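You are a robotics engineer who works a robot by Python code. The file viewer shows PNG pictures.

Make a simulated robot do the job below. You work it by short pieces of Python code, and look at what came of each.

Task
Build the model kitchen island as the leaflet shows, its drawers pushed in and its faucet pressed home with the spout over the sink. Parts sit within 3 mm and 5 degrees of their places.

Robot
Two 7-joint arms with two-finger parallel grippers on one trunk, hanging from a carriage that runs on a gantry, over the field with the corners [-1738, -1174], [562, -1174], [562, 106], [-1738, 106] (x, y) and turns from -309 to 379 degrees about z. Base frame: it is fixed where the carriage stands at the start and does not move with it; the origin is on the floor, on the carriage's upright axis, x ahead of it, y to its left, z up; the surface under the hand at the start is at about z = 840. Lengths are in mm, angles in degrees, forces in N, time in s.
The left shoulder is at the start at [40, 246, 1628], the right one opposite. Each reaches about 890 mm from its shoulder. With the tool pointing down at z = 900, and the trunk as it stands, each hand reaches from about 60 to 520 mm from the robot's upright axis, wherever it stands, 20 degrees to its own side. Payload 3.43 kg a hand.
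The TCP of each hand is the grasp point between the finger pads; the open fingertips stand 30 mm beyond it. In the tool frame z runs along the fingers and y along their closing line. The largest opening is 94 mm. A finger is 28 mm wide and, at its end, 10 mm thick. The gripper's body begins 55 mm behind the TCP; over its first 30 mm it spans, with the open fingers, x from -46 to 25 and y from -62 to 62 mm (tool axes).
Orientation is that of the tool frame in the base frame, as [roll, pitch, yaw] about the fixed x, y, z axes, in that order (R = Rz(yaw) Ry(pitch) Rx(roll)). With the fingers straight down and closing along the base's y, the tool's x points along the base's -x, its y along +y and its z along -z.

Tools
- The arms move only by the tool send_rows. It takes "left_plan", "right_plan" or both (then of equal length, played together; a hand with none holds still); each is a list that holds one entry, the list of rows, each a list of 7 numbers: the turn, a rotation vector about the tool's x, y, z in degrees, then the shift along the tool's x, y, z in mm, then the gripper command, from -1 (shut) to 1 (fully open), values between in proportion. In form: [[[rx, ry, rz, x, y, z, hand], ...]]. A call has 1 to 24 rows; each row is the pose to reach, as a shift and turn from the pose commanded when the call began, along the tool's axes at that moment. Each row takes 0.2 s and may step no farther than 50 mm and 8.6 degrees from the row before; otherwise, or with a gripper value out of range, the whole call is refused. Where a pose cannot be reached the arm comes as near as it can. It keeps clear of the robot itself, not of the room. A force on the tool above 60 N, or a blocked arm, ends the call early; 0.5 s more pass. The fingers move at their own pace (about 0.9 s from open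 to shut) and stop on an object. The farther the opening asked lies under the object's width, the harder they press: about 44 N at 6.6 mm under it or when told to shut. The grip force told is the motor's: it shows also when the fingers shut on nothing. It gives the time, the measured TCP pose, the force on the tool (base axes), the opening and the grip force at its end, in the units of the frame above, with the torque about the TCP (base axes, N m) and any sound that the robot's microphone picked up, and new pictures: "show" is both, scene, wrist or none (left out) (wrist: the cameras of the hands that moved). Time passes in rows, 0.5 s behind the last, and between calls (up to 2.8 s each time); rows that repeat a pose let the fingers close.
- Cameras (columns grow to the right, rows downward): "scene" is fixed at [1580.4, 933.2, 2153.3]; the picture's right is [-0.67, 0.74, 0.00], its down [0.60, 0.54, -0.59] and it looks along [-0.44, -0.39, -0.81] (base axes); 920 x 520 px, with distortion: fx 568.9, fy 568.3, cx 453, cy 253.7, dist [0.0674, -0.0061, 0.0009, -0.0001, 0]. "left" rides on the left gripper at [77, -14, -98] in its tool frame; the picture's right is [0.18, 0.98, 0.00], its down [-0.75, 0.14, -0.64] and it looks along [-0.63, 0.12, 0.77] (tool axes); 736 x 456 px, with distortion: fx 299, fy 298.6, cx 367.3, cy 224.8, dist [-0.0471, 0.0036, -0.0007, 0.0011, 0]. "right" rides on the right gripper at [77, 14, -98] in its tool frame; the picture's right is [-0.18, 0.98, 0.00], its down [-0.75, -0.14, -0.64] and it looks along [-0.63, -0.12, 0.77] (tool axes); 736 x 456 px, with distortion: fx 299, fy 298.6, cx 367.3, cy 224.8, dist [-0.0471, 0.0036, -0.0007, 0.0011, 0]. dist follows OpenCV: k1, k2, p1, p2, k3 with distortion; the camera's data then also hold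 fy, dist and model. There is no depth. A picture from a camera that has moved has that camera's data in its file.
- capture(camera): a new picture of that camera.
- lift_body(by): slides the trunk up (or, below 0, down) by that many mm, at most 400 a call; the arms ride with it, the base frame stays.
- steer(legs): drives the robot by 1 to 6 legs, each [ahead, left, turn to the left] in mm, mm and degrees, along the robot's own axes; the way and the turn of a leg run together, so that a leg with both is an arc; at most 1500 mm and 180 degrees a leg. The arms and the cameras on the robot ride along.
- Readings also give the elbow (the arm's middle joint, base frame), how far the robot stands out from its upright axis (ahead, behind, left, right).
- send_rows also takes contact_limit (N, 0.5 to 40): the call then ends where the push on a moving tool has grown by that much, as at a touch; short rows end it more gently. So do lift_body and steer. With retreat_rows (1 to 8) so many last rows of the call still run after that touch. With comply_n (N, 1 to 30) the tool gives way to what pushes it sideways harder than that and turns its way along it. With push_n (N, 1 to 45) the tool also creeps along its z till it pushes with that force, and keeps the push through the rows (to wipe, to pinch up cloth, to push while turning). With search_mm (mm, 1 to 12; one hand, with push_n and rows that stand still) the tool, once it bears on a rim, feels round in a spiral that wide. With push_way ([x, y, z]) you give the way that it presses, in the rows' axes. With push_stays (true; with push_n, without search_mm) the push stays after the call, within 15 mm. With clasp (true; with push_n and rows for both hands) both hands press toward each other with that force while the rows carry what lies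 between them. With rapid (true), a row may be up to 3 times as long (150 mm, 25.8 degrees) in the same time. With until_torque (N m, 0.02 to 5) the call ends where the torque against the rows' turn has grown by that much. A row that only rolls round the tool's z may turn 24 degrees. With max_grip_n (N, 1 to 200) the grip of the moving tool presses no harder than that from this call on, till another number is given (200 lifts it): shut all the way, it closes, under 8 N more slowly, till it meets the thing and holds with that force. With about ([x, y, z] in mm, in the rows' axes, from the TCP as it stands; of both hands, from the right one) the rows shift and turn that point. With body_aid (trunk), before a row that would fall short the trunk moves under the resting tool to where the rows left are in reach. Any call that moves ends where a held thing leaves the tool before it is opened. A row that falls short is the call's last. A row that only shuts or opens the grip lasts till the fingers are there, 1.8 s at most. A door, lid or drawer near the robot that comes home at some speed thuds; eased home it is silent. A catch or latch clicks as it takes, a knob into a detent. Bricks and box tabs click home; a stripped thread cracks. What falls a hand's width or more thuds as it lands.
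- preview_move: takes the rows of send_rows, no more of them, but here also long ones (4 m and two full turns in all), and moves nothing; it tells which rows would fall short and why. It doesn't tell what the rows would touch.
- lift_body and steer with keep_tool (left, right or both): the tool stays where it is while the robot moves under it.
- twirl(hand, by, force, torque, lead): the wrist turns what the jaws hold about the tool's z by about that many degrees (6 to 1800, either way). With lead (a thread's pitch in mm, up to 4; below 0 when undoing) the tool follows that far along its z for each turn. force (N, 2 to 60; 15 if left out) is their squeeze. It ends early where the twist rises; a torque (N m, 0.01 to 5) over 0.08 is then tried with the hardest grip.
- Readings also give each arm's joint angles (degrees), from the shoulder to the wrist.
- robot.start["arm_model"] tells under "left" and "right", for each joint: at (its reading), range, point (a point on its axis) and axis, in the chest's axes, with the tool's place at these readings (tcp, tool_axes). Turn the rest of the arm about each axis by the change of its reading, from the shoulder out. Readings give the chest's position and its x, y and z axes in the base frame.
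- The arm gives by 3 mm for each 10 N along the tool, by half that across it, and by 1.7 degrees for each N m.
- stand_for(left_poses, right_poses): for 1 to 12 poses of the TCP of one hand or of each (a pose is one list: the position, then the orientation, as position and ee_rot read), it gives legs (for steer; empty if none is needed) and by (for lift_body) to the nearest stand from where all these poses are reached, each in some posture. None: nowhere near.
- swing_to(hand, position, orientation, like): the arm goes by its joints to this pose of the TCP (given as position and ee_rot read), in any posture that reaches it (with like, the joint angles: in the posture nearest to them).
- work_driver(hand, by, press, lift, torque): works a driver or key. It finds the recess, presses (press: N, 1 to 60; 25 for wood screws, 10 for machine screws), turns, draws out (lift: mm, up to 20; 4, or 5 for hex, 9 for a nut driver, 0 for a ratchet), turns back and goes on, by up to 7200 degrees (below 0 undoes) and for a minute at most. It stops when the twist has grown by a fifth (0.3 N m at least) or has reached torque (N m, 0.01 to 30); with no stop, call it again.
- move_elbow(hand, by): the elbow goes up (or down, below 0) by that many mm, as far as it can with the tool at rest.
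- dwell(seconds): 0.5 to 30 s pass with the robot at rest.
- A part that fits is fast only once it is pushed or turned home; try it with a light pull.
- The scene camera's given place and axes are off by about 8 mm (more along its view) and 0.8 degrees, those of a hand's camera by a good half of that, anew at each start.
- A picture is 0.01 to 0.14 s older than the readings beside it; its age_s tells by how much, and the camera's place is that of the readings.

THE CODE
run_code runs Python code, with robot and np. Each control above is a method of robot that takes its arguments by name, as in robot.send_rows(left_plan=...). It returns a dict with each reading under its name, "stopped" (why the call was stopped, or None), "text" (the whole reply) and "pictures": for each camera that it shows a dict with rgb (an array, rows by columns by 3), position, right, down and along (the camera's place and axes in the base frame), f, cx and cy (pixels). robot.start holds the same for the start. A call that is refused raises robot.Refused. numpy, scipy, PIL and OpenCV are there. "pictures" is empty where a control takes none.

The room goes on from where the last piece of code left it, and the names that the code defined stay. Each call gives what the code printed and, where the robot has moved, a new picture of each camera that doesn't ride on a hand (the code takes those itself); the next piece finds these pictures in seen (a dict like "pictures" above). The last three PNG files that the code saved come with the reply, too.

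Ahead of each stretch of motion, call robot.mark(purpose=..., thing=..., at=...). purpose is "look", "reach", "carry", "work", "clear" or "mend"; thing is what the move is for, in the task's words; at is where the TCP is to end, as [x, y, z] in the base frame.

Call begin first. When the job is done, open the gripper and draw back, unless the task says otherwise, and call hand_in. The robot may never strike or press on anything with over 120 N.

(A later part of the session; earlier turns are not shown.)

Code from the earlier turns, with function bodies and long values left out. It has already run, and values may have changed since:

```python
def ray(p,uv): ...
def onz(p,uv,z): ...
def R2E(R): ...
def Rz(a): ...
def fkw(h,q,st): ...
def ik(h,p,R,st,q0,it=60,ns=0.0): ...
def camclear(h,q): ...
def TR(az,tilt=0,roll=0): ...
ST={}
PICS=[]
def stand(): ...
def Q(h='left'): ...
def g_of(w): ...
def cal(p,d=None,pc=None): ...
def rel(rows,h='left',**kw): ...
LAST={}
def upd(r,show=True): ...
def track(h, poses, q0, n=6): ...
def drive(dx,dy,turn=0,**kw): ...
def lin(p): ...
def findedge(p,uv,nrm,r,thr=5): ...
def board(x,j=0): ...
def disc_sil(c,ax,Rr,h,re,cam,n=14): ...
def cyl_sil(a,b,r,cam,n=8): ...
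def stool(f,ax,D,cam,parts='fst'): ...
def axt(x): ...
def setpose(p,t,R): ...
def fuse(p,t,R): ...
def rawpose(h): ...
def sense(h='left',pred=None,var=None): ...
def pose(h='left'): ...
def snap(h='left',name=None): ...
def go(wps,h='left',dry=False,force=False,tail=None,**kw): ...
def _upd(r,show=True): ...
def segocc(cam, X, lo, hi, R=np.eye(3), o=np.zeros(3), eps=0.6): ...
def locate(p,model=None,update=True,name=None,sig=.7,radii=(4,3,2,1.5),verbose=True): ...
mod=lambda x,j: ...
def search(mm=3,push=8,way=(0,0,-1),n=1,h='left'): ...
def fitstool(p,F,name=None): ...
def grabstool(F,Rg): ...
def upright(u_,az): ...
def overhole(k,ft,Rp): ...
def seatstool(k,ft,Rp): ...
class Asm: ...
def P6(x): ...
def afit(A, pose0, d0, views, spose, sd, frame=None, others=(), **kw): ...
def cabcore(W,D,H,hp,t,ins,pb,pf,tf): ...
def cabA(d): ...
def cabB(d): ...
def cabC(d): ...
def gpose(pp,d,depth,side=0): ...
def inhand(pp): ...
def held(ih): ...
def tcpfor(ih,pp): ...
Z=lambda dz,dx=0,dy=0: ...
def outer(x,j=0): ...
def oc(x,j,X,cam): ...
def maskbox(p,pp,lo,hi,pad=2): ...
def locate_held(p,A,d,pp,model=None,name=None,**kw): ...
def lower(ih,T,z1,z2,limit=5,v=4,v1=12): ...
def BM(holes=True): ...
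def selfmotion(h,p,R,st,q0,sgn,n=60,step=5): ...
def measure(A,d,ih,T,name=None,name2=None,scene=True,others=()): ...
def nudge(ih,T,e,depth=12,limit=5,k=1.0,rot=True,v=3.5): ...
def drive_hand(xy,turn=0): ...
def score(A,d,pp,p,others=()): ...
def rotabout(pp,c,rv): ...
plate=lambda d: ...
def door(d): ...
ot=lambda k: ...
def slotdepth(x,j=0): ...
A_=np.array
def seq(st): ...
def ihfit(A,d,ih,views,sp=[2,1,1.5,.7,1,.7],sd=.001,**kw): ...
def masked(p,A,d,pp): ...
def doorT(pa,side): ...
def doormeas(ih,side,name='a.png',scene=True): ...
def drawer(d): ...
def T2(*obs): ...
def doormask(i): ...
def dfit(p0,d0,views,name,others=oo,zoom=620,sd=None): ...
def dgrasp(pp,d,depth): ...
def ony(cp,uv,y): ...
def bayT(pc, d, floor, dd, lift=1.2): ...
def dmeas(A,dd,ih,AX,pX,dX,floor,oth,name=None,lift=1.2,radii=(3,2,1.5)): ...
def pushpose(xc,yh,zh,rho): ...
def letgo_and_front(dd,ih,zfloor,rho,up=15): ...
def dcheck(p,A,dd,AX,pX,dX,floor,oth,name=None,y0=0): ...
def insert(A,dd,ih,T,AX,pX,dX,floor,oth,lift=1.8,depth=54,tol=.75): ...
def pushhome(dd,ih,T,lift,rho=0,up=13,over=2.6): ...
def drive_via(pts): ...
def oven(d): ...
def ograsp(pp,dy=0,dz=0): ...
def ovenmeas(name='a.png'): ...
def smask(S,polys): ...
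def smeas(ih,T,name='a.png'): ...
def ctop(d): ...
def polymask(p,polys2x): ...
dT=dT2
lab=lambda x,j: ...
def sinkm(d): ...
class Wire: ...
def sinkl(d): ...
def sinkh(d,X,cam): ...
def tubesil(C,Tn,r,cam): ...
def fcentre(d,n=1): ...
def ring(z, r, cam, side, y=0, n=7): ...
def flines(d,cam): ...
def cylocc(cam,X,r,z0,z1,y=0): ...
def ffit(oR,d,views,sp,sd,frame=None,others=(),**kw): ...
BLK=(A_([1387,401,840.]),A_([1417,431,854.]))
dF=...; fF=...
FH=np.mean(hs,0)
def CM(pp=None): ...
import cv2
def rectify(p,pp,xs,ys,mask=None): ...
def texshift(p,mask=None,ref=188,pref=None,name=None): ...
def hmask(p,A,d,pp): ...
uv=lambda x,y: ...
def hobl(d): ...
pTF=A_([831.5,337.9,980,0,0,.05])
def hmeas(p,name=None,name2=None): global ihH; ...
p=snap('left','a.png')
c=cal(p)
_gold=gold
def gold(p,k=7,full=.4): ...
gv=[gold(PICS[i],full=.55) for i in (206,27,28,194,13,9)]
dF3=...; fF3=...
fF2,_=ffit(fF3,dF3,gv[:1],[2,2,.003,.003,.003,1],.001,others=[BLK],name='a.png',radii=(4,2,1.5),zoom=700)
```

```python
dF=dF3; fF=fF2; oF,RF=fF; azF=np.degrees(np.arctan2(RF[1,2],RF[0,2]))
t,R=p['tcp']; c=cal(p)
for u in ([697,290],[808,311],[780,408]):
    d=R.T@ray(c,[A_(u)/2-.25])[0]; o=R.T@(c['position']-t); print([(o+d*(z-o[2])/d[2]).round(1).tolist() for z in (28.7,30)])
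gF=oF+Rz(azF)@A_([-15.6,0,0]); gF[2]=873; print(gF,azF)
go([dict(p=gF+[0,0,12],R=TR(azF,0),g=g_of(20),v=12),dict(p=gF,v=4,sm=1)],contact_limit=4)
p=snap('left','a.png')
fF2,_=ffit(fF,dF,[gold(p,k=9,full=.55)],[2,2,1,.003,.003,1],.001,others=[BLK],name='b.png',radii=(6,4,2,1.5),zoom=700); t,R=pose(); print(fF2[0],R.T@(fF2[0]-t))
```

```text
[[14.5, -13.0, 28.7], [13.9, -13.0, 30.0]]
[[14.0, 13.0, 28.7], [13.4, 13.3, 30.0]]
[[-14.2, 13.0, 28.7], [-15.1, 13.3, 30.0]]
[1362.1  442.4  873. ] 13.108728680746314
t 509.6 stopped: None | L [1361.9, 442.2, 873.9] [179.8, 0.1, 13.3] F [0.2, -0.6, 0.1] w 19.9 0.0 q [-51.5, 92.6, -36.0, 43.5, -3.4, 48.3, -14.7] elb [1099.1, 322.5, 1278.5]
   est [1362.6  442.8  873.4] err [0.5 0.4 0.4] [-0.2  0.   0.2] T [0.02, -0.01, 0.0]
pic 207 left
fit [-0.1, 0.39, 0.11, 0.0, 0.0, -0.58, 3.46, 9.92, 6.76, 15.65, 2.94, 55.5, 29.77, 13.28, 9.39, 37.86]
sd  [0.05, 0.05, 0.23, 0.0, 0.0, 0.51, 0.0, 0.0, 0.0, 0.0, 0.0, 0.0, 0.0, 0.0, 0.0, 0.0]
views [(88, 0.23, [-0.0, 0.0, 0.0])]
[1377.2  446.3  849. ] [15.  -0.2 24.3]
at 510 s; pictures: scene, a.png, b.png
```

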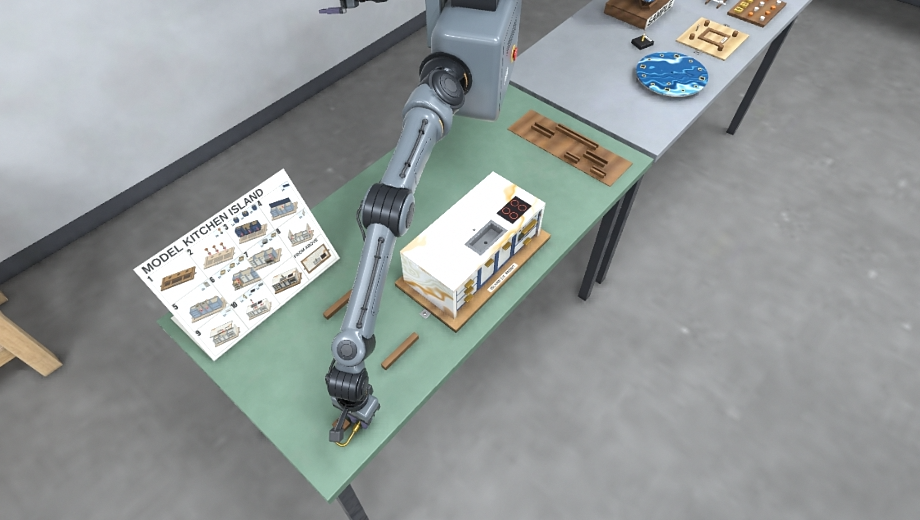

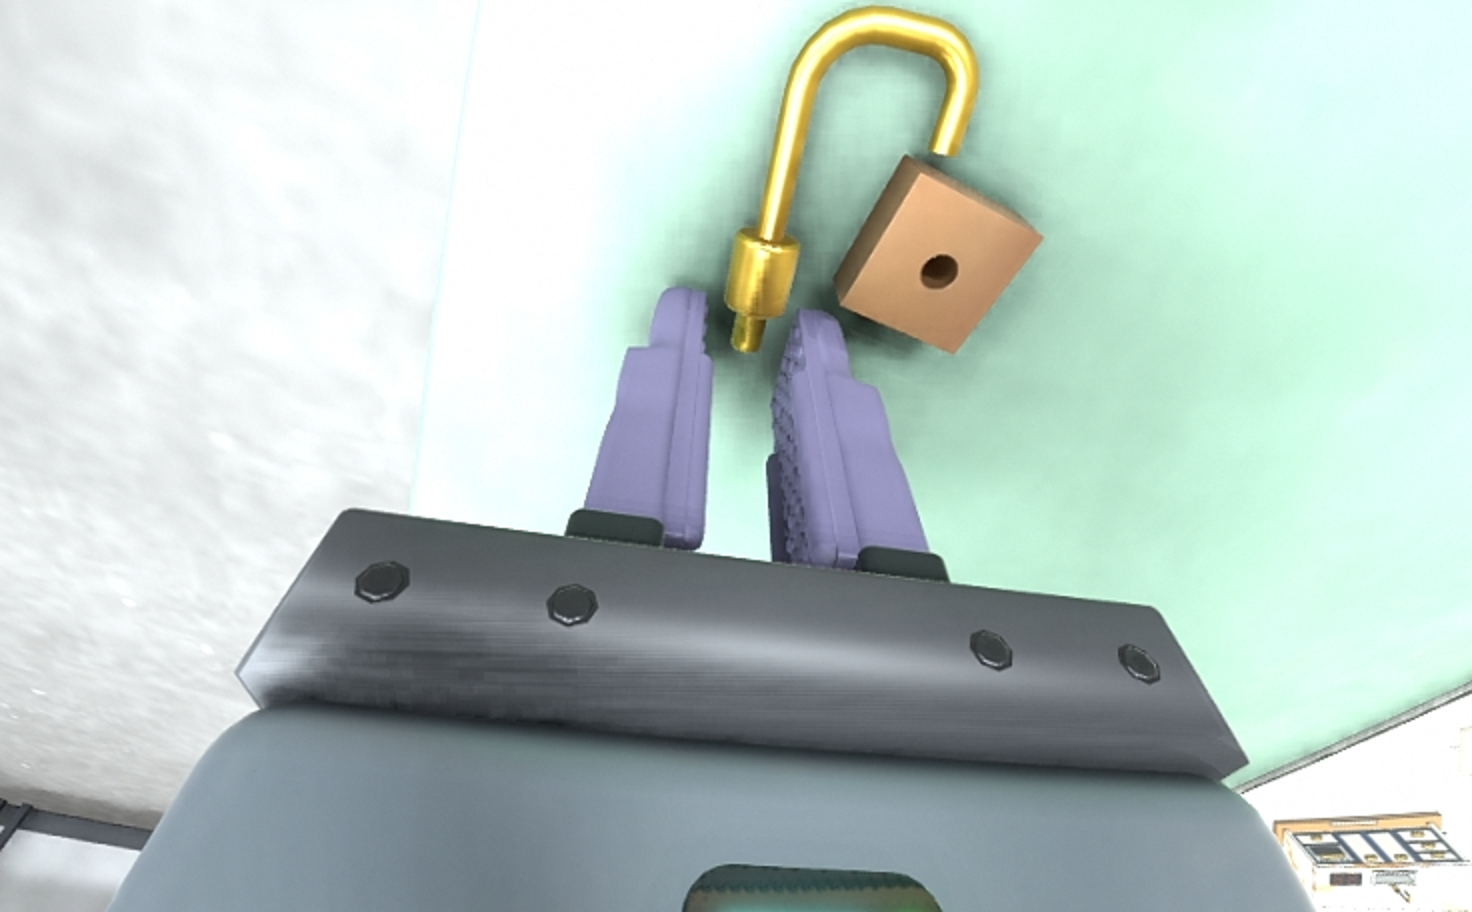

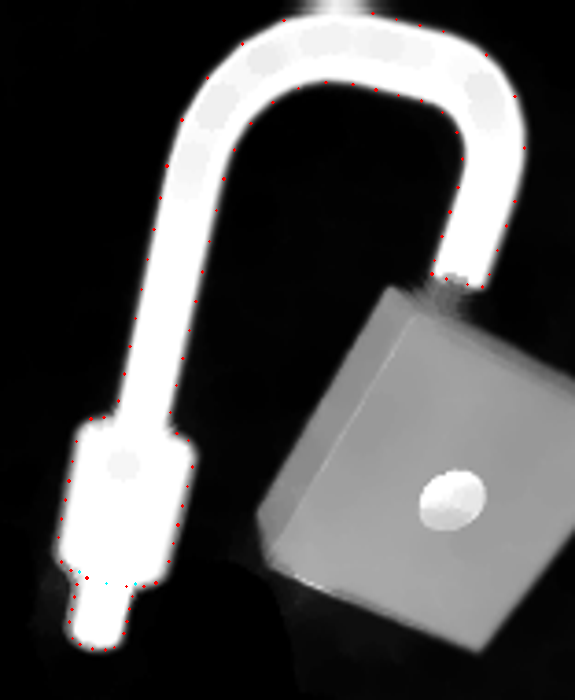

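```python
rel([[0,0,0,-.3,0,.8,g_of(17)],[0,0,0,-.3,0,.8,-1]],max_grip_n=35)
p=snap('left','a.png')
fF2,_=ffit(fF2,dF,[gold(p,k=9,full=.55)],[2,2,1,1,1,2],.001,others=[BLK],radii=(6,4,2,1.5)); t,R=pose(); print(R.T@(fF2[0]-t))
if 4<ST['left_gripper_width']<8:
    robot.mark(purpose='carry',thing='faucet',at=[880,330,1080])
    go([dict(p=t+[0,0,8],v=6),dict(p=t+[0,0,40],v=14)])
    p=snap('left','b.png')
    t1,R1=pose(); D=R1@R.T
    fF4,_=ffit((t1+D@(fF2[0]-t),D@fF2[1]),dF,[gold(p,k=9,full=.55)],[1,.5,1,1,3,3],.001,radii=(6,4,2,1.5),name='c.png',zoom=700); print(R1.T@(fF4[0]-t1),R1.T@fF4[1])
```

```text
t 510.6 stopped: None | L [1362.9, 442.8, 872.9] [179.8, 0.1, 13.0] F [0.0, -0.1, -0.7] w 5.5 41.6 q [-51.1, 92.9, -37.4, 43.9, -2.1, 48.1, -13.9] elb [1101.1, 323.4, 1281.3]
   T [-0.01, -0.06, 0.04]
pic 208 left
fit [1.19, 0.28, 0.33, 0.68, -0.06, 0.27, 3.46, 9.92, 6.76, 15.65, 2.94, 55.5, 29.77, 13.28, 9.39, 37.86]
sd  [0.1, 0.13, 0.52, 0.21, 0.82, 0.98, 0.0, 0.0, 0.0, 0.0, 0.0, 0.0, 0.0, 0.0, 0.0, 0.0]
views [(62, 0.26, [0.0, 0.0, 0.0])]
[16.1 -0.3 23.8]
t 512.1 stopped: None | L [1359.9, 440.3, 912.1] [179.8, 0.1, 13.0] F [-0.1, -0.7, 1.0] w 5.5 41.5 q [-39.8, 99.8, -63.1, 49.4, 19.8, 46.7, 4.6] elb [1104.3, 307.5, 1313.2]
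   est [1361.4  441.6  912.4] err [-1.4 -1.2 -0.8] [-0. -0. -0.] T [0.0, 0.01, -0.04]
pic 209 left
fit [0.09, -0.01, -0.16, -0.11, -0.91, -1.26, 3.46, 9.92, 6.76, 15.65, 2.94, 55.5, 29.77, 13.28, 9.39, 37.86]
sd  [0.14, 0.16, 0.63, 0.27, 1.34, 1.49, 0.0, 0.0, 0.0, 0.0, 0.0, 0.0, 0.0, 0.0, 0.0, 0.0]
views [(62, 0.37, [0.0, -0.0, -0.0])]
[16.2 -0.3 24. ] [[ 0.1  0.   1. ]
 [-0.   1.  -0. ]
 [-1.  -0.   0.1]]
at 512 s; pictures: scene, a.png, b.png, c.png
```

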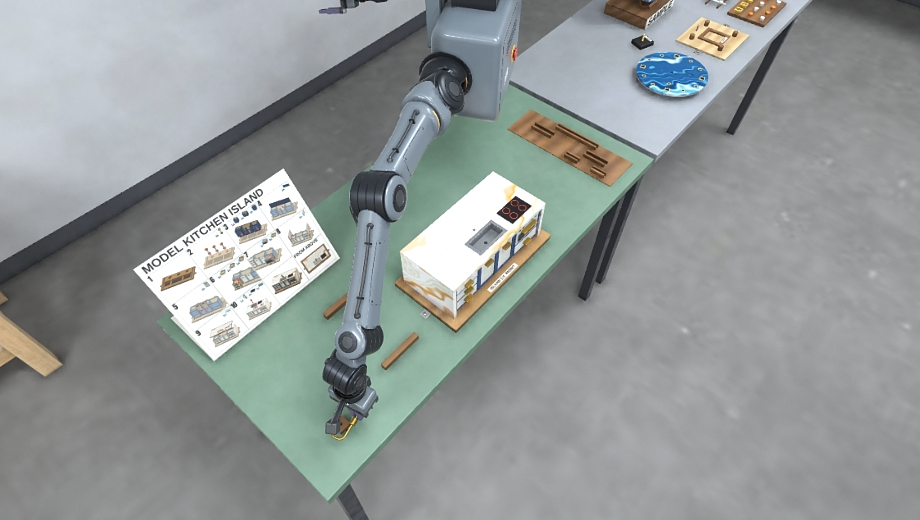

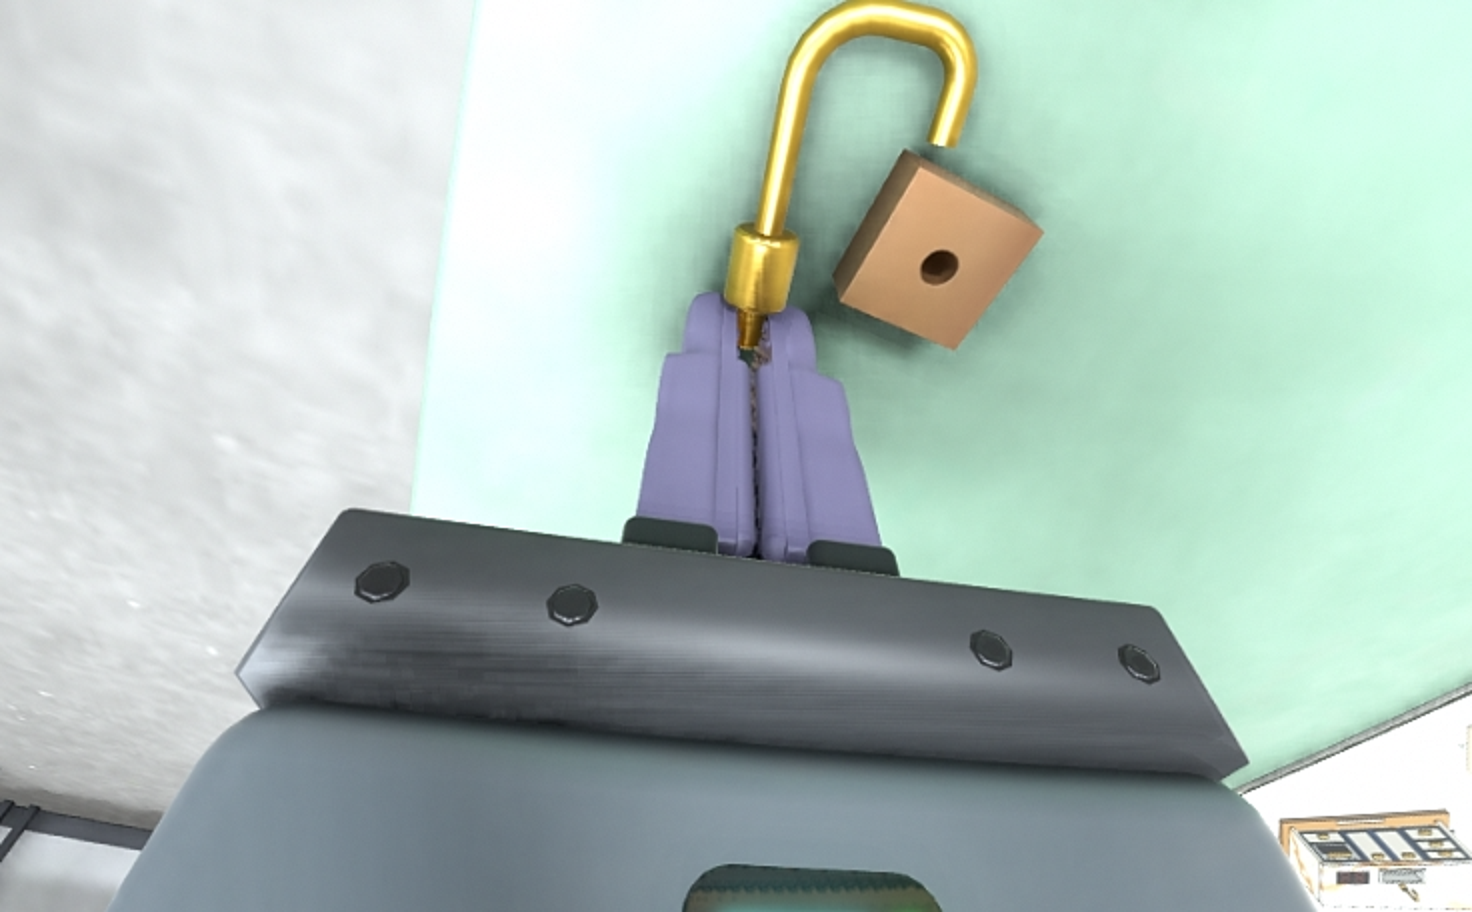

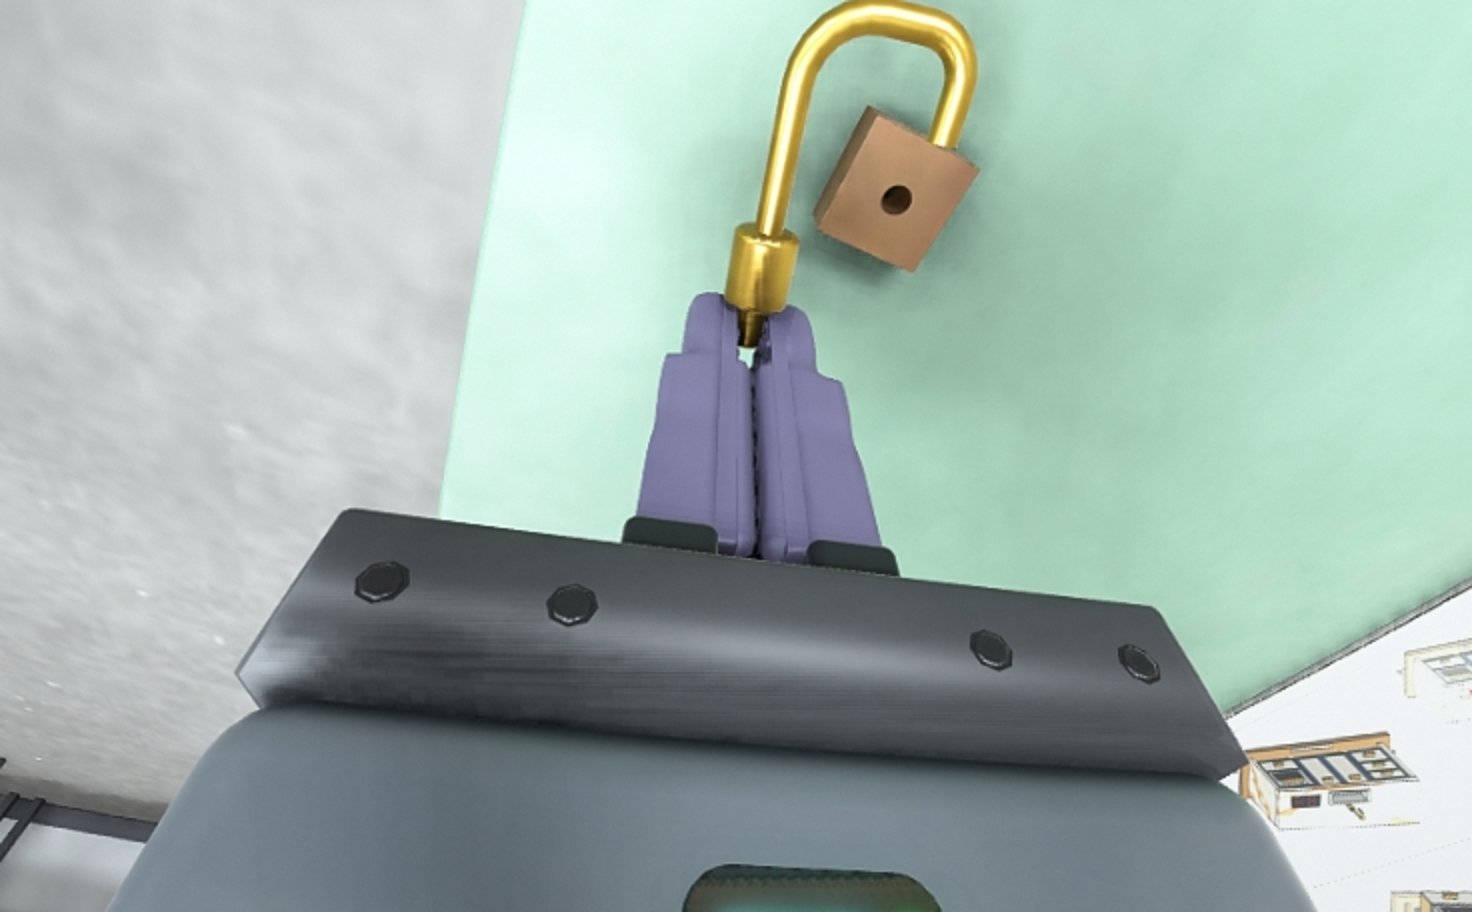

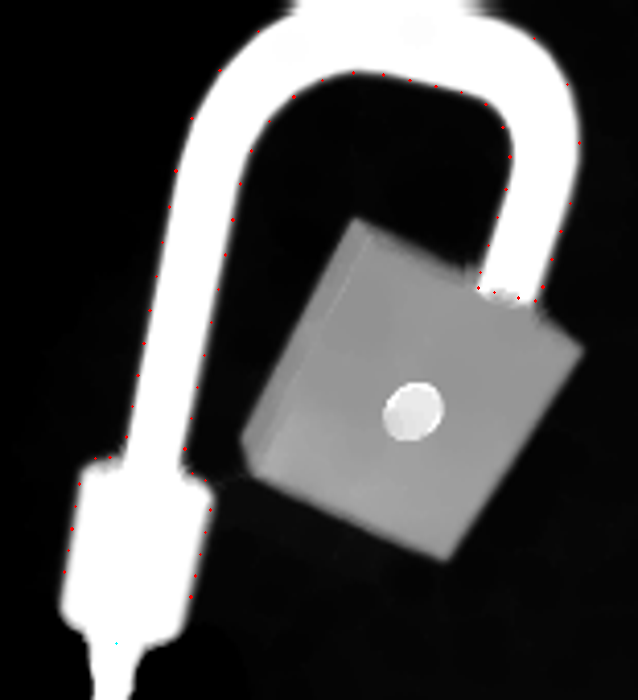

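```python
t,R=pose(); ihF=(R.T@(fF2[0]-PICS[208]['tcp'][0])*0+A_([16.1,-.3,23.9]),PICS[208]['tcp'][1].T@fF2[1]); print(ihF[1].round(3).tolist())
def RFu(psi): return Rz(psi-90)   # upright, spout toward azimuth psi
def left_for(F,psi): Rl=RFu(psi)@ihF[1].T; return F-Rl@ihF[0],Rl
def right_for(F,psi,up=0): return F+RFu(psi)@A_([0,7,66.4+up]),TR(psi+180)
HOLEF=P6(pTF)[0]+P6(pTF)[1]@A_([FH[0],FH[1],dT[2]]); print(HOLEF)
s0=stand(); qL=Q('left'); qR=Q('right')
for hd in (15,30,45):
  for phi in (-20,10,40):
    for F in (A_([930,300,1105.]),):
      s=(s0[0],s0[1],hd,1615); s1=(s0[0],s0[1],s0[2],1615); psi=phi-90
      pl,Rl=left_for(F,psi)
      w,o=track('left',[(t+[0,0,315],R,s1),(pl,Rl,s)],qL,10)
      pr0,Rr0,_,_=fkw('right',qR,s); pr,Rr=right_for(F,psi,50); pr1,_=right_for(F,psi); mid=(pr+right_for(HOLEF,90,30)[0])/2
      res=[]
      for sg in (1,-1):
        azm=(psi+180+(90+180 if sg>0 else -90))/2
        w2,o2=track('right',[(pr0,Rr0,s),(pr,Rr,s),(pr1,Rr,s),(mid,TR(azm),s),(*right_for(HOLEF,90,30),s),(*right_for(HOLEF,90),s)],qR,5); res.append((round(w2),o2[1][0].round().tolist(),o2[-1][0].round().tolist()))
      print(hd,phi,'L',round(w),o[-1][0].round().tolist(),o[-1][1].round(),'R',max(res))
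```

```text
[[0.095, 0.014, 0.995], [0.007, 1.0, -0.014], [-0.995, 0.008, 0.095]]
[841.3 343.8 991.7]
15 -20 L 32 [6.0, 31.0, -76.0, 72.0, 51.0, 30.0, -136.0] [ 532.  501. 1311.] R (4, [82.0, -9.0, -114.0, 75.0, -66.0, -2.0, -60.0], [26.0, -17.0, -54.0, 52.0, -53.0, -76.0, 33.0])
15 10 L 16 [-7.0, 12.0, -57.0, 69.0, 61.0, 25.0, -151.0] [ 495.  382. 1278.] R (-113, [19.0, -11.0, -51.0, 82.0, 33.0, -105.0, 113.0], [19.0, -17.0, -50.0, 58.0, -35.0, -82.0, 12.0])
15 40 L -314 [-64.0, 145.0, 18.0, 137.0, -4.0, -74.0, -28.0] [ 740.  597. 1712.] R (-99, [18.0, -12.0, -48.0, 82.0, 26.0, -104.0, 88.0], [19.0, -17.0, -50.0, 58.0, -35.0, -82.0, 12.0])
30 -20 L 30 [19.0, 23.0, -90.0, 64.0, 47.0, 30.0, -132.0] [ 509.  474. 1309.] R (10, [84.0, 8.0, -115.0, 91.0, -64.0, -6.0, -48.0], [57.0, -5.0, -100.0, 64.0, -68.0, -27.0, 96.0])
30 10 L -307 [-64.0, 145.0, 19.0, 133.0, 16.0, -35.0, -73.0] [ 604.  628. 1712.] R (12, [85.0, 8.0, -117.0, 91.0, -62.0, -5.0, -77.0], [57.0, -5.0, -101.0, 64.0, -68.0, -26.0, 97.0])
30 40 L -337 [-64.0, 145.0, 18.0, 137.0, 18.0, -53.0, -58.0] [ 605.  628. 1712.] R (-95, [14.0, -1.0, -41.0, 95.0, 29.0, -108.0, 93.0], [12.0, -8.0, -39.0, 73.0, -33.0, -87.0, 13.0])
45 -20 L -326 [-64.0, 145.0, 18.0, 130.0, 26.0, -9.0, -99.0] [ 466.  623. 1712.] R (10, [84.0, 27.0, -116.0, 105.0, -63.0, -12.0, -39.0], [61.0, 11.0, -105.0, 80.0, -65.0, -25.0, 112.0])
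45 10 L -344 [-64.0, 145.0, 20.0, 134.0, 23.0, -25.0, -86.0] [ 468.  622. 1713.] R (10, [84.0, 27.0, -116.0, 104.0, -63.0, -12.0, -70.0], [60.0, 11.0, -104.0, 80.0, -65.0, -25.0, 112.0])
45 40 L -376 [-64.0, 145.0, 24.0, 137.0, 16.0, -43.0, -67.0] [ 469.  621. 1714.] R (-95, [-4.0, -21.0, -13.0, 104.0, 82.0, -71.0, 20.0], [3.0, -2.0, -39.0, 86.0, 31.0, -90.0, -37.0])
at 512 s; pictures: none, as the robot has not moved
```

```python
s1=(s0[0],s0[1],s0[2],1615); best=[]
for hd in (45,55,65):
  s=(s0[0],s0[1],hd,1615)
  for F in (A_([860,380,1110.]),A_([900,330,1110.]),A_([800,400,1110.])):
    for phi in (0,20,40):
      psi=phi-90; pl,Rl=left_for(F,psi); p0=pl+[0,0,10]
      w,o=track('left',[(t+[0,0,315],R,s1),(p0,R,s1),(p0,R,s),(pl,Rl,s)],qL,8)
      pr0,Rr0,_,_=fkw('right',qR,s); pr,Rr=right_for(F,psi,50); pr1,_=right_for(F,psi); mid=(pr+right_for(HOLEF,90,30)[0])/2
      w2,o2=track('right',[(pr0,Rr0,s),(pr,Rr,s),(pr1,Rr,s),(mid,TR((psi+180+270)/2),s),(*right_for(HOLEF,90,30),s),(*right_for(HOLEF,90),s)],qR,5)
      print(hd,F,phi,'L',round(w),o[1][0].round().tolist(),o[-1][0].round().tolist(),'R',round(w2),o2[1][0].round().tolist(),o2[-1][0].round().tolist())
```

```text
45 [ 860.  380. 1110.] 0 L 13 [71.0, 6.0, -112.0, 81.0, -64.0, -15.0, -46.0] [16.0, 22.0, -89.0, 67.0, 49.0, 26.0, -136.0] R -127 [85.0, 9.0, -116.0, 94.0, -63.0, -7.0, -51.0] [90.0, -21.0, -145.0, 100.0, -51.0, -19.0, -170.0]
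45 [ 860.  380. 1110.] 20 L 14 [71.0, 5.0, -111.0, 81.0, -65.0, -15.0, -46.0] [11.0, 13.0, -89.0, 62.0, 67.0, 13.0, -139.0] R -127 [85.0, 10.0, -116.0, 94.0, -64.0, -6.0, -71.0] [90.0, -21.0, -145.0, 100.0, -51.0, -19.0, -170.0]
45 [ 860.  380. 1110.] 40 L -52 [71.0, 4.0, -111.0, 81.0, -65.0, -15.0, -45.0] [15.0, -16.0, -145.0, 4.0, 82.0, -62.0, -101.0] R -103 [13.0, 1.0, -42.0, 98.0, 29.0, -109.0, 109.0] [4.0, -2.0, -26.0, 85.0, -36.0, -90.0, 18.0]
45 [ 900.  330. 1110.] 0 L 15 [69.0, -4.0, -110.0, 72.0, -66.0, -14.0, -45.0] [16.0, 14.0, -90.0, 63.0, 50.0, 23.0, -139.0] R -127 [86.0, 20.0, -117.0, 102.0, -63.0, -10.0, -54.0] [90.0, -21.0, -145.0, 100.0, -51.0, -19.0, -170.0]
45 [ 900.  330. 1110.] 20 L 6 [69.0, -5.0, -109.0, 72.0, -67.0, -15.0, -45.0] [19.0, 0.0, -110.0, 46.0, 78.0, -4.0, -129.0] R -127 [85.0, 20.0, -116.0, 102.0, -64.0, -10.0, -75.0] [90.0, -21.0, -145.0, 100.0, -51.0, -19.0, -170.0]
45 [ 900.  330. 1110.] 40 L -17 [68.0, -6.0, -109.0, 70.0, -67.0, -15.0, -45.0] [46.0, -21.0, -145.0, 56.0, -54.0, -111.0, 12.0] R -97 [-3.0, -21.0, -19.0, 102.0, 82.0, -70.0, 26.0] [3.0, -2.0, -39.0, 86.0, 31.0, -90.0, -37.0]
45 [ 800.  400. 1110.] 0 L 13 [69.0, 17.0, -109.0, 93.0, -66.0, -22.0, -47.0] [12.0, 31.0, -86.0, 74.0, 49.0, 30.0, -138.0] R -127 [86.0, -0.0, -117.0, 92.0, -63.0, -5.0, -43.0] [90.0, -21.0, -145.0, 100.0, -51.0, -19.0, -170.0]
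45 [ 800.  400. 1110.] 20 L 13 [68.0, 16.0, -109.0, 93.0, -66.0, -22.0, -46.0] [-0.0, 21.0, -74.0, 73.0, 57.0, 24.0, -147.0] R -127 [85.0, 0.0, -117.0, 92.0, -63.0, -5.0, -64.0] [90.0, -21.0, -145.0, 100.0, -51.0, -19.0, -170.0]
45 [ 800.  400. 1110.] 40 L 4 [70.0, 14.0, -111.0, 93.0, -65.0, -21.0, -44.0] [-2.0, 7.0, -74.0, 62.0, 75.0, 16.0, -146.0] R -110 [14.0, -2.0, -51.0, 96.0, 32.0, -109.0, 115.0] [4.0, -2.0, -27.0, 86.0, -35.0, -90.0, 17.0]
55 [ 860.  380. 1110.] 0 L 12 [68.0, -5.0, -109.0, 70.0, -67.0, -15.0, -56.0] [22.0, 16.0, -96.0, 62.0, 46.0, 27.0, -134.0] R -112 [86.0, 21.0, -117.0, 103.0, -63.0, -10.0, -44.0] [87.0, -12.0, -145.0, 103.0, -54.0, -23.0, -170.0]
55 [ 860.  380. 1110.] 20 L 12 [68.0, -6.0, -109.0, 70.0, -67.0, -15.0, -55.0] [12.0, 8.0, -87.0, 59.0, 56.0, 19.0, -142.0] R -111 [85.0, 21.0, -117.0, 103.0, -63.0, -10.0, -65.0] [87.0, -12.0, -145.0, 103.0, -54.0, -23.0, -170.0]
55 [ 860.  380. 1110.] 40 L 5 [67.0, -7.0, -108.0, 70.0, -68.0, -15.0, -55.0] [10.0, -9.0, -94.0, 36.0, 79.0, 4.0, -134.0] R -111 [87.0, 21.0, -118.0, 103.0, -62.0, -9.0, -85.0] [87.0, -12.0, -145.0, 103.0, -54.0, -23.0, -170.0]
55 [ 900.  330. 1110.] 0 L 8 [63.0, -15.0, -104.0, 59.0, -71.0, -18.0, -59.0] [20.0, 8.0, -95.0, 57.0, 45.0, 26.0, -137.0] R -111 [84.0, 33.0, -116.0, 110.0, -64.0, -14.0, -49.0] [87.0, -12.0, -145.0, 103.0, -54.0, -23.0, -170.0]
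55 [ 900.  330. 1110.] 20 L 8 [63.0, -15.0, -104.0, 59.0, -71.0, -19.0, -58.0] [13.0, -2.0, -95.0, 48.0, 62.0, 15.0, -138.0] R -111 [84.0, 33.0, -116.0, 110.0, -64.0, -14.0, -70.0] [87.0, -12.0, -145.0, 103.0, -54.0, -23.0, -170.0]
55 [ 900.  330. 1110.] 40 L -10 [62.0, -16.0, -103.0, 57.0, -71.0, -19.0, -58.0] [18.0, -21.0, -145.0, 17.0, 80.0, -46.0, -112.0] R -111 [84.0, 33.0, -116.0, 110.0, -64.0, -14.0, -90.0] [87.0, -12.0, -145.0, 103.0, -54.0, -23.0, -170.0]
55 [ 800.  400. 1110.] 0 L 13 [70.0, 5.0, -111.0, 85.0, -65.0, -17.0, -53.0] [20.0, 25.0, -94.0, 69.0, 46.0, 30.0, -135.0] R -111 [87.0, 11.0, -118.0, 101.0, -62.0, -9.0, -36.0] [87.0, -12.0, -145.0, 103.0, -54.0, -23.0, -170.0]
55 [ 800.  400. 1110.] 20 L 13 [70.0, 5.0, -111.0, 85.0, -65.0, -18.0, -52.0] [8.0, 18.0, -83.0, 69.0, 54.0, 23.0, -144.0] R -111 [86.0, 11.0, -117.0, 101.0, -63.0, -9.0, -57.0] [87.0, -12.0, -145.0, 103.0, -54.0, -23.0, -170.0]
55 [ 800.  400. 1110.] 40 L 7 [70.0, 3.0, -111.0, 84.0, -66.0, -18.0, -51.0] [6.0, 4.0, -89.0, 56.0, 76.0, 10.0, -141.0] R -111 [86.0, 12.0, -117.0, 100.0, -63.0, -9.0, -78.0] [87.0, -12.0, -145.0, 103.0, -54.0, -23.0, -170.0]
65 [ 860.  380. 1110.] 0 L 7 [63.0, -16.0, -104.0, 57.0, -71.0, -18.0, -69.0] [25.0, 9.0, -100.0, 55.0, 41.0, 31.0, -132.0] R -97 [84.0, 34.0, -116.0, 111.0, -64.0, -15.0, -40.0] [85.0, -2.0, -145.0, 107.0, -55.0, -27.0, -170.0]
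65 [ 860.  380. 1110.] 20 L 6 [64.0, -17.0, -106.0, 58.0, -70.0, -17.0, -67.0] [15.0, 3.0, -93.0, 54.0, 52.0, 21.0, -140.0] R -97 [84.0, 34.0, -116.0, 111.0, -64.0, -15.0, -60.0] [85.0, -2.0, -145.0, 107.0, -55.0, -27.0, -170.0]
65 [ 860.  380. 1110.] 40 L 5 [63.0, -18.0, -105.0, 57.0, -70.0, -17.0, -67.0] [12.0, -16.0, -108.0, 24.0, 77.0, -1.0, -125.0] R -97 [84.0, 34.0, -117.0, 111.0, -64.0, -15.0, -81.0] [85.0, -2.0, -145.0, 107.0, -55.0, -27.0, -170.0]
65 [ 900.  330. 1110.] 0 L -1 [18.0, -21.0, -48.0, 61.0, -30.0, -89.0, -151.0] [22.0, 1.0, -99.0, 50.0, 40.0, 29.0, -136.0] R -97 [82.0, 46.0, -115.0, 118.0, -64.0, -19.0, -46.0] [85.0, -2.0, -145.0, 107.0, -55.0, -27.0, -170.0]
65 [ 900.  330. 1110.] 20 L 2 [16.0, -21.0, -50.0, 63.0, -18.0, -90.0, -161.0] [12.0, -6.0, -92.0, 45.0, 52.0, 23.0, -143.0] R -97 [82.0, 46.0, -115.0, 118.0, -65.0, -19.0, -66.0] [85.0, -2.0, -145.0, 107.0, -55.0, -27.0, -170.0]
65 [ 900.  330. 1110.] 40 L -3 [16.0, -21.0, -52.0, 64.0, -13.0, -89.0, -164.0] [-4.0, -21.0, -57.0, 38.0, 42.0, 43.0, -170.0] R -97 [81.0, 46.0, -114.0, 118.0, -65.0, -19.0, -87.0] [85.0, -2.0, -145.0, 107.0, -55.0, -27.0, -170.0]
65 [ 800.  400. 1110.] 0 L 11 [68.0, -5.0, -109.0, 75.0, -68.0, -17.0, -62.0] [25.0, 18.0, -99.0, 64.0, 41.0, 33.0, -134.0] R -97 [85.0, 23.0, -118.0, 109.0, -63.0, -13.0, -31.0] [85.0, -2.0, -145.0, 107.0, -55.0, -27.0, -170.0]
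65 [ 800.  400. 1110.] 20 L 11 [68.0, -6.0, -109.0, 75.0, -68.0, -17.0, -61.0] [14.0, 14.0, -93.0, 64.0, 52.0, 22.0, -141.0] R -97 [85.0, 23.0, -118.0, 109.0, -63.0, -13.0, -51.0] [85.0, -2.0, -145.0, 107.0, -55.0, -27.0, -170.0]
65 [ 800.  400. 1110.] 40 L 7 [68.0, -7.0, -111.0, 75.0, -67.0, -16.0, -59.0] [13.0, -0.0, -104.0, 49.0, 77.0, 3.0, -135.0] R -97 [86.0, 23.0, -118.0, 109.0, -62.0, -13.0, -71.0] [85.0, -2.0, -145.0, 107.0, -55.0, -27.0, -170.0]
at 512 s; pictures: none, as the robot has not moved
```

```python
for hd,ch in ((35,1615),(42,1615),(42,1570),(50,1615)):
  s=(s0[0],s0[1],hd,ch); s1=(s0[0],s0[1],s0[2],ch)
  for F in (A_([840,380,1125.]),A_([880,370,1125.])):
    for phi in (-25,-10):
      psi=phi-90; pl,Rl=left_for(F,psi); p0=pl+[0,0,0]
      w,o=track('left',[(t+[0,0,ch-1300],R,s1),(p0,R,s1),(p0,R,s),(pl,Rl,s)],qL,8)
      pr0,Rr0,_,_=fkw('right',qR,s); pr,Rr=right_for(F,psi,50); pr1,_=right_for(F,psi); mid=(pr+right_for(HOLEF,90,30)[0])/2
      w2,o2=track('right',[(pr0,Rr0,s),(pr,Rr,s),(pr1,Rr,s),(mid,TR((psi+180-90)/2),s),(*right_for(HOLEF,90,30),s),(*right_for(HOLEF,90),s)],qR,5)
      print(hd,ch,F,phi,'L',round(w),o[-1][0].round().tolist(),o[-1][1].round(),'R',round(w2),o2[1][0].round().tolist(),o2[-1][0].round().tolist(),o2[-1][1].round())
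```

```text
35 1615 [ 840.  380. 1125.] -25 L 13 [21.0, 38.0, -91.0, 74.0, 41.0, 40.0, -131.0] [ 425.  532. 1347.] R 11 [86.0, -4.0, -115.0, 88.0, -65.0, -3.0, -28.0] [59.0, 0.0, -102.0, 69.0, -67.0, -25.0, 102.0] [ 947.  107. 1433.]
35 1615 [ 840.  380. 1125.] -10 L 13 [13.0, 35.0, -86.0, 78.0, 49.0, 29.0, -136.0] [ 404.  502. 1328.] R 10 [86.0, -4.0, -115.0, 87.0, -65.0, -3.0, -44.0] [58.0, 1.0, -101.0, 69.0, -67.0, -26.0, 102.0] [ 946.  106. 1430.]
35 1615 [ 880.  370. 1125.] -25 L 15 [25.0, 33.0, -94.0, 70.0, 42.0, 37.0, -128.0] [ 459.  524. 1340.] R 11 [87.0, 1.0, -115.0, 87.0, -65.0, -2.0, -33.0] [59.0, 0.0, -103.0, 70.0, -66.0, -24.0, 103.0] [ 948.  109. 1435.]
35 1615 [ 880.  370. 1125.] -10 L 14 [15.0, 31.0, -85.0, 74.0, 46.0, 28.0, -136.0] [ 432.  492. 1319.] R 10 [87.0, 1.0, -116.0, 87.0, -64.0, -2.0, -48.0] [58.0, 1.0, -102.0, 69.0, -67.0, -26.0, 102.0] [ 947.  106. 1431.]
42 1615 [ 840.  380. 1125.] -25 L 13 [27.0, 32.0, -97.0, 70.0, 39.0, 41.0, -129.0] [ 416.  514. 1344.] R 10 [89.0, 3.0, -118.0, 95.0, -62.0, -3.0, -22.0] [60.0, 8.0, -103.0, 77.0, -66.0, -25.0, 109.0] [ 976.  124. 1437.]
42 1615 [ 840.  380. 1125.] -10 L 13 [18.0, 32.0, -90.0, 75.0, 45.0, 30.0, -136.0] [ 390.  485. 1325.] R 11 [89.0, 3.0, -118.0, 95.0, -62.0, -4.0, -37.0] [59.0, 8.0, -103.0, 77.0, -66.0, -25.0, 109.0] [ 976.  124. 1436.]
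42 1615 [ 880.  370. 1125.] -25 L 13 [29.0, 27.0, -96.0, 66.0, 37.0, 40.0, -128.0] [ 446.  502. 1336.] R 11 [88.0, 8.0, -117.0, 94.0, -63.0, -4.0, -28.0] [60.0, 8.0, -103.0, 77.0, -66.0, -25.0, 109.0] [ 976.  125. 1438.]
42 1615 [ 880.  370. 1125.] -10 L 13 [21.0, 26.0, -91.0, 71.0, 44.0, 28.0, -135.0] [ 422.  474. 1318.] R 11 [88.0, 9.0, -117.0, 94.0, -63.0, -4.0, -43.0] [60.0, 8.0, -103.0, 77.0, -66.0, -25.0, 109.0] [ 976.  124. 1437.]
42 1570 [ 840.  380. 1125.] -25 L 6 [29.0, 39.0, -96.0, 83.0, 34.0, 36.0, -133.0] [ 395.  540. 1322.] R 10 [96.0, 3.0, -118.0, 100.0, -62.0, 2.0, -18.0] [69.0, 8.0, -109.0, 85.0, -66.0, -19.0, 119.0] [ 995.  140. 1440.]
42 1570 [ 840.  380. 1125.] -10 L 5 [21.0, 37.0, -92.0, 87.0, 43.0, 24.0, -139.0] [ 375.  512. 1301.] R 10 [96.0, 3.0, -118.0, 100.0, -62.0, 2.0, -33.0] [69.0, 8.0, -110.0, 85.0, -66.0, -19.0, 119.0] [ 995.  140. 1441.]
42 1570 [ 880.  370. 1125.] -25 L 7 [32.0, 33.0, -97.0, 79.0, 34.0, 33.0, -131.0] [ 428.  533. 1314.] R 10 [96.0, 9.0, -118.0, 99.0, -62.0, 1.0, -23.0] [70.0, 8.0, -110.0, 86.0, -66.0, -18.0, 119.0] [ 995.  142. 1443.]
42 1570 [ 880.  370. 1125.] -10 L 7 [24.0, 32.0, -92.0, 83.0, 42.0, 22.0, -138.0] [ 407.  503. 1291.] R 10 [96.0, 9.0, -118.0, 100.0, -62.0, 1.0, -38.0] [70.0, 8.0, -110.0, 86.0, -66.0, -18.0, 119.0] [ 995.  141. 1443.]
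50 1615 [ 840.  380. 1125.] -25 L 13 [32.0, 26.0, -101.0, 65.0, 36.0, 43.0, -127.0] [ 406.  489. 1341.] R 10 [89.0, 12.0, -118.0, 102.0, -62.0, -6.0, -17.0] [59.0, 17.0, -102.0, 84.0, -65.0, -27.0, 114.0] [1004.  143. 1439.]
50 1615 [ 840.  380. 1125.] -10 L 12 [24.0, 26.0, -95.0, 71.0, 41.0, 32.0, -134.0] [ 379.  462. 1323.] R 11 [89.0, 12.0, -118.0, 102.0, -62.0, -7.0, -32.0] [59.0, 17.0, -102.0, 84.0, -65.0, -27.0, 114.0] [1004.  143. 1439.]
50 1615 [ 880.  370. 1125.] -25 L 12 [32.0, 20.0, -100.0, 59.0, 34.0, 43.0, -127.0] [ 438.  475. 1334.] R 11 [89.0, 18.0, -118.0, 102.0, -63.0, -7.0, -23.0] [59.0, 17.0, -103.0, 84.0, -65.0, -27.0, 115.0] [1004.  144. 1440.]
50 1615 [ 880.  370. 1125.] -10 L 12 [26.0, 20.0, -97.0, 65.0, 42.0, 29.0, -132.0] [ 417.  453. 1319.] R 11 [88.0, 18.0, -118.0, 102.0, -63.0, -7.0, -38.0] [60.0, 17.0, -103.0, 84.0, -65.0, -27.0, 115.0] [1004.  144. 1440.]
at 512 s; pictures: none, as the robot has not moved
```

```python
F0=A_([860,370,1125.]); PSI=-105; pl,Rl=left_for(F0,PSI); print(pl,R2E(Rl))
robot.mark(purpose='carry',thing='faucet',at=pl.tolist())
upd(robot.lift_body(by=float(1615-stand()[3])))
go([dict(p=pl+[0,0,10],R=TR(5),v=40)])
print(Q('left'))
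drive(0,0,42-stand()[2],keep_tool='left')
print(pose()[0],Q('left'),LAST['r']['text'][:600])
p=snap('left','a.png')
```

```text
[ 838.5  375.9 1106.7] [ -8.6 -84.5 173.2]
t 516.6 stopped: None | L [1360.3, 441.4, 1225.7] [179.8, 0.2, 13.0] F [0.1, -0.7, 0.3] w 5.5 41.9 q [-35.4, 100.0, -66.0, 50.2, 17.4, 47.0, 2.4] elb [1106.5, 308.1, 1632.4]
t 520.0 stopped: None | L [838.3, 376.0, 1114.0] [-179.9, -0.2, 5.3] F [0.8, -0.4, -0.2] w 5.5 41.7 q [-41.0, 83.7, -83.7, 125.2, 42.7, -32.8, -49.5] elb [1067.8, 371.0, 1564.2]
   est [ 838.3  376.3 1115.1] err [-0.2  0.5 -1.6] [ 0.1 -0.2  0.3] T [0.03, 0.02, 0.0]
[-41.   83.7 -83.7 125.2  42.7 -32.8 -49.5]
t 523.7 stopped: None | L [839.8, 374.7, 1113.6] [180.0, -0.1, 5.0] F [0.2, 0.4, -0.3] w 5.5 41.2 q [-24.1, 94.8, -65.5, 131.7, -0.4, -37.5, -43.5] elb [966.3, 522.3, 1611.5]
    cut short : leg 1
   stand [ 555.6   99.8  -39.2 1615.9]
[ 840.3  374.9 1114. ] [-24.1  94.8 -65.5 131.7  -0.4 -37.5 -43.5] clock: 523.7
left_position: [839.8, 374.7, 1113.6]
left_ee_rot: [180.0, -0.1, 5.0]
left_contact_force: [0.2, 0.4, -0.3]
left_ft_torque: [-0.01, 0.01, 0.03]
left_gripper_width: 5.5
left_grip_force: 41.2
left_joint angles: [-24.1, 94.8, -65.5, 131.7, -0.4, -37.5, -43.5]
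left_elbow: [966.3, 522.3, 1611.5]
right_position: [770.5, -595.9, 1441.3]
right_ee_rot: [-98.9, 22.1, -125.1]
right_contact_force: [0.6, 0.6, -0.2]
right_ft_torque: [0.02, -0.01, -0.01]
right_gripper_width: 94.0
right_grip_force: 0.0
right_joint angles: [4.5, 67.4, -14.2, 111.6, -0.4, -19.6, -0.6]
right_elbow: [265.9, -384.4, 14
pic 210 left
at 524 s; pictures: scene, a.png
```

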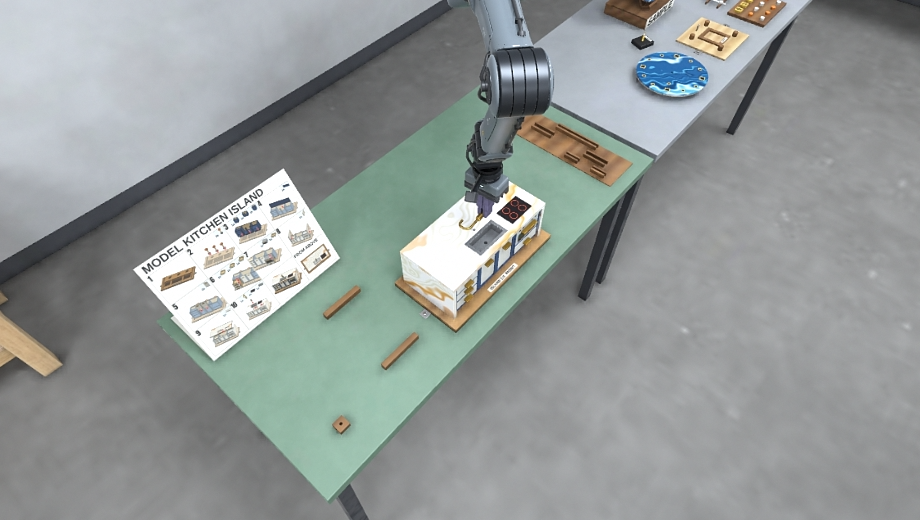

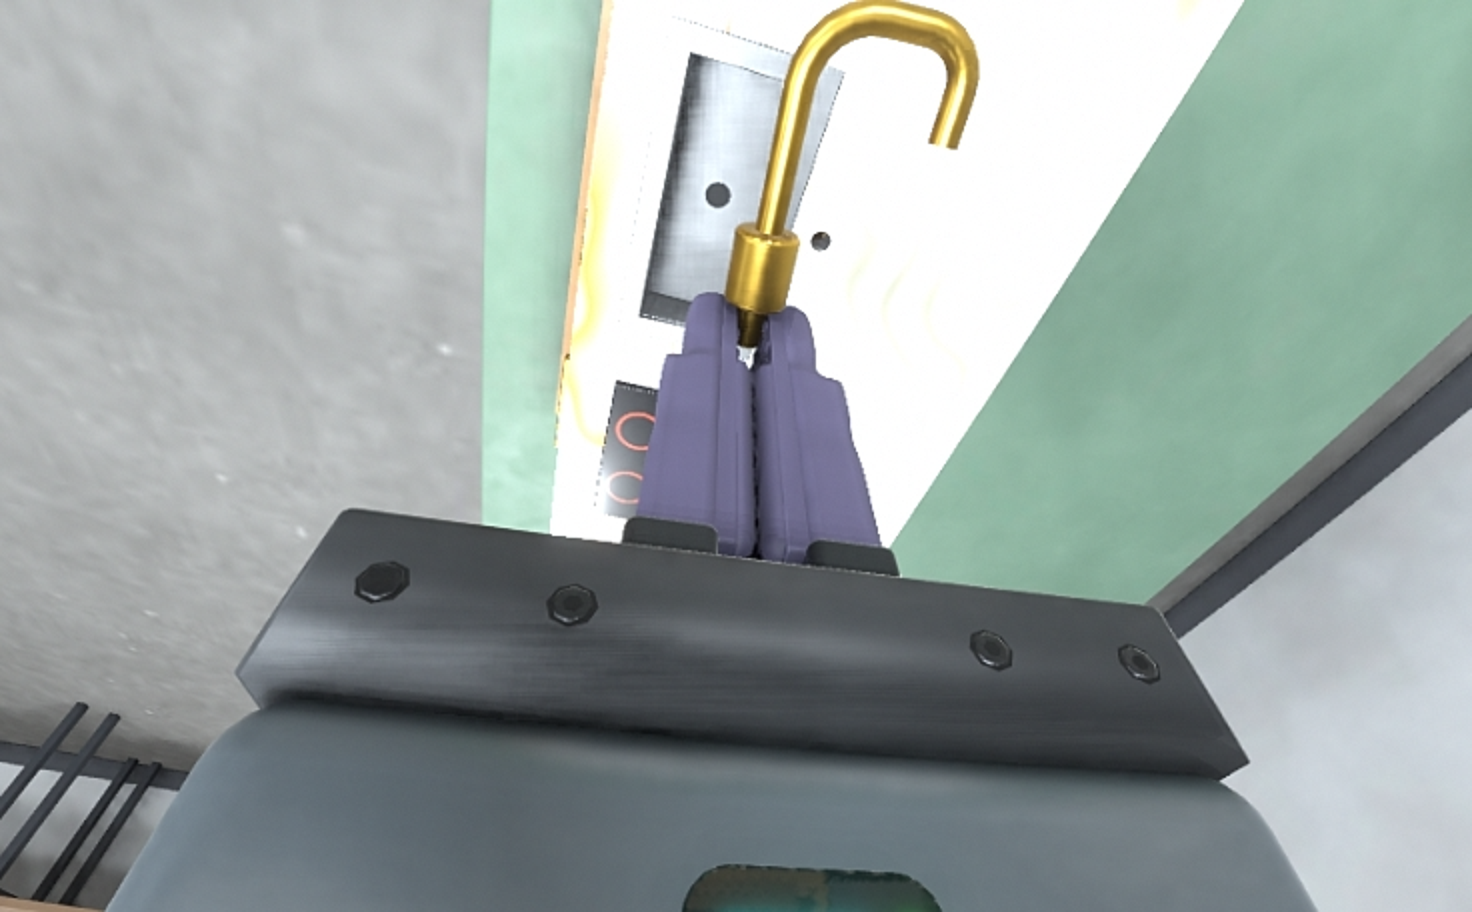

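```python
print(LAST['r']['text'][600:])
t,R=pose(); s=stand(); qL=Q('left')
for hd in (-30,-20,-10,0,20,42):
    qL,e=ik('left',t,R,(s[0],s[1],hd,s[3]),qL); print(hd,qL.round(),round(e,1),fkw('left',qL,(s[0],s[1],hd,s[3]))[2][3].round(),round(camclear('left',qL)))
```

```text
84.1]
trunk travel left (down, up): [-769.0, 12.0]
robot x, y, heading: [554.5, 100.5, -39.3]
stands out: [647.0, 94.0, 658.0, 636.0]
chest position: [555.6, 99.8, 1615.9]
chest axes: [[0.7745, -0.6326, 0.0], [0.6326, 0.7745, 0.0], [0.0, 0.0, 1.0]]
cut short: leg 1
-30 [-17.  91. -56. 131. -22. -38. -40.] 0.0 [ 893.  581. 1592.] 160
-20 [ -7.  81. -47. 128. -47. -39. -39.] 0.0 [ 801.  624. 1536.] 159
-10 [  4.  67. -45. 123. -68. -41. -40.] 0.0 [ 723.  628. 1465.] 157
0 [ 15.  54. -47. 116. -82. -43. -42.] 0.0 [ 673.  607. 1411.] 155
20 [ 46.  37. -77. 102. -82. -37. -47.] 0.0 [ 649.  584. 1419.] 162
42 [ 57.  12. -88.  82. -79. -31. -60.] 0.0 [ 605.  529. 1432.] 170
at 524 s; pictures: none, as the robot has not moved
```

```python
drive(0,0,42-stand()[2],keep_tool='left')
print(pose()[0],Q('left'))
```

```text
t 535.4 stopped: None | L [840.6, 373.4, 1115.5] [-179.9, 0.0, 5.0] F [-0.6, 0.0, -0.6] w 5.5 41.6 q [52.4, 11.6, -81.4, 81.1, -83.4, -36.4, -62.2] elb [597.4, 519.2, 1414.0]
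   stand [ 555.6   99.7   41.8 1615.5]
[ 840.8  374.1 1115.1] [ 52.4  11.6 -81.4  81.1 -83.4 -36.4 -62.2]
at 535 s; pictures: scene
```

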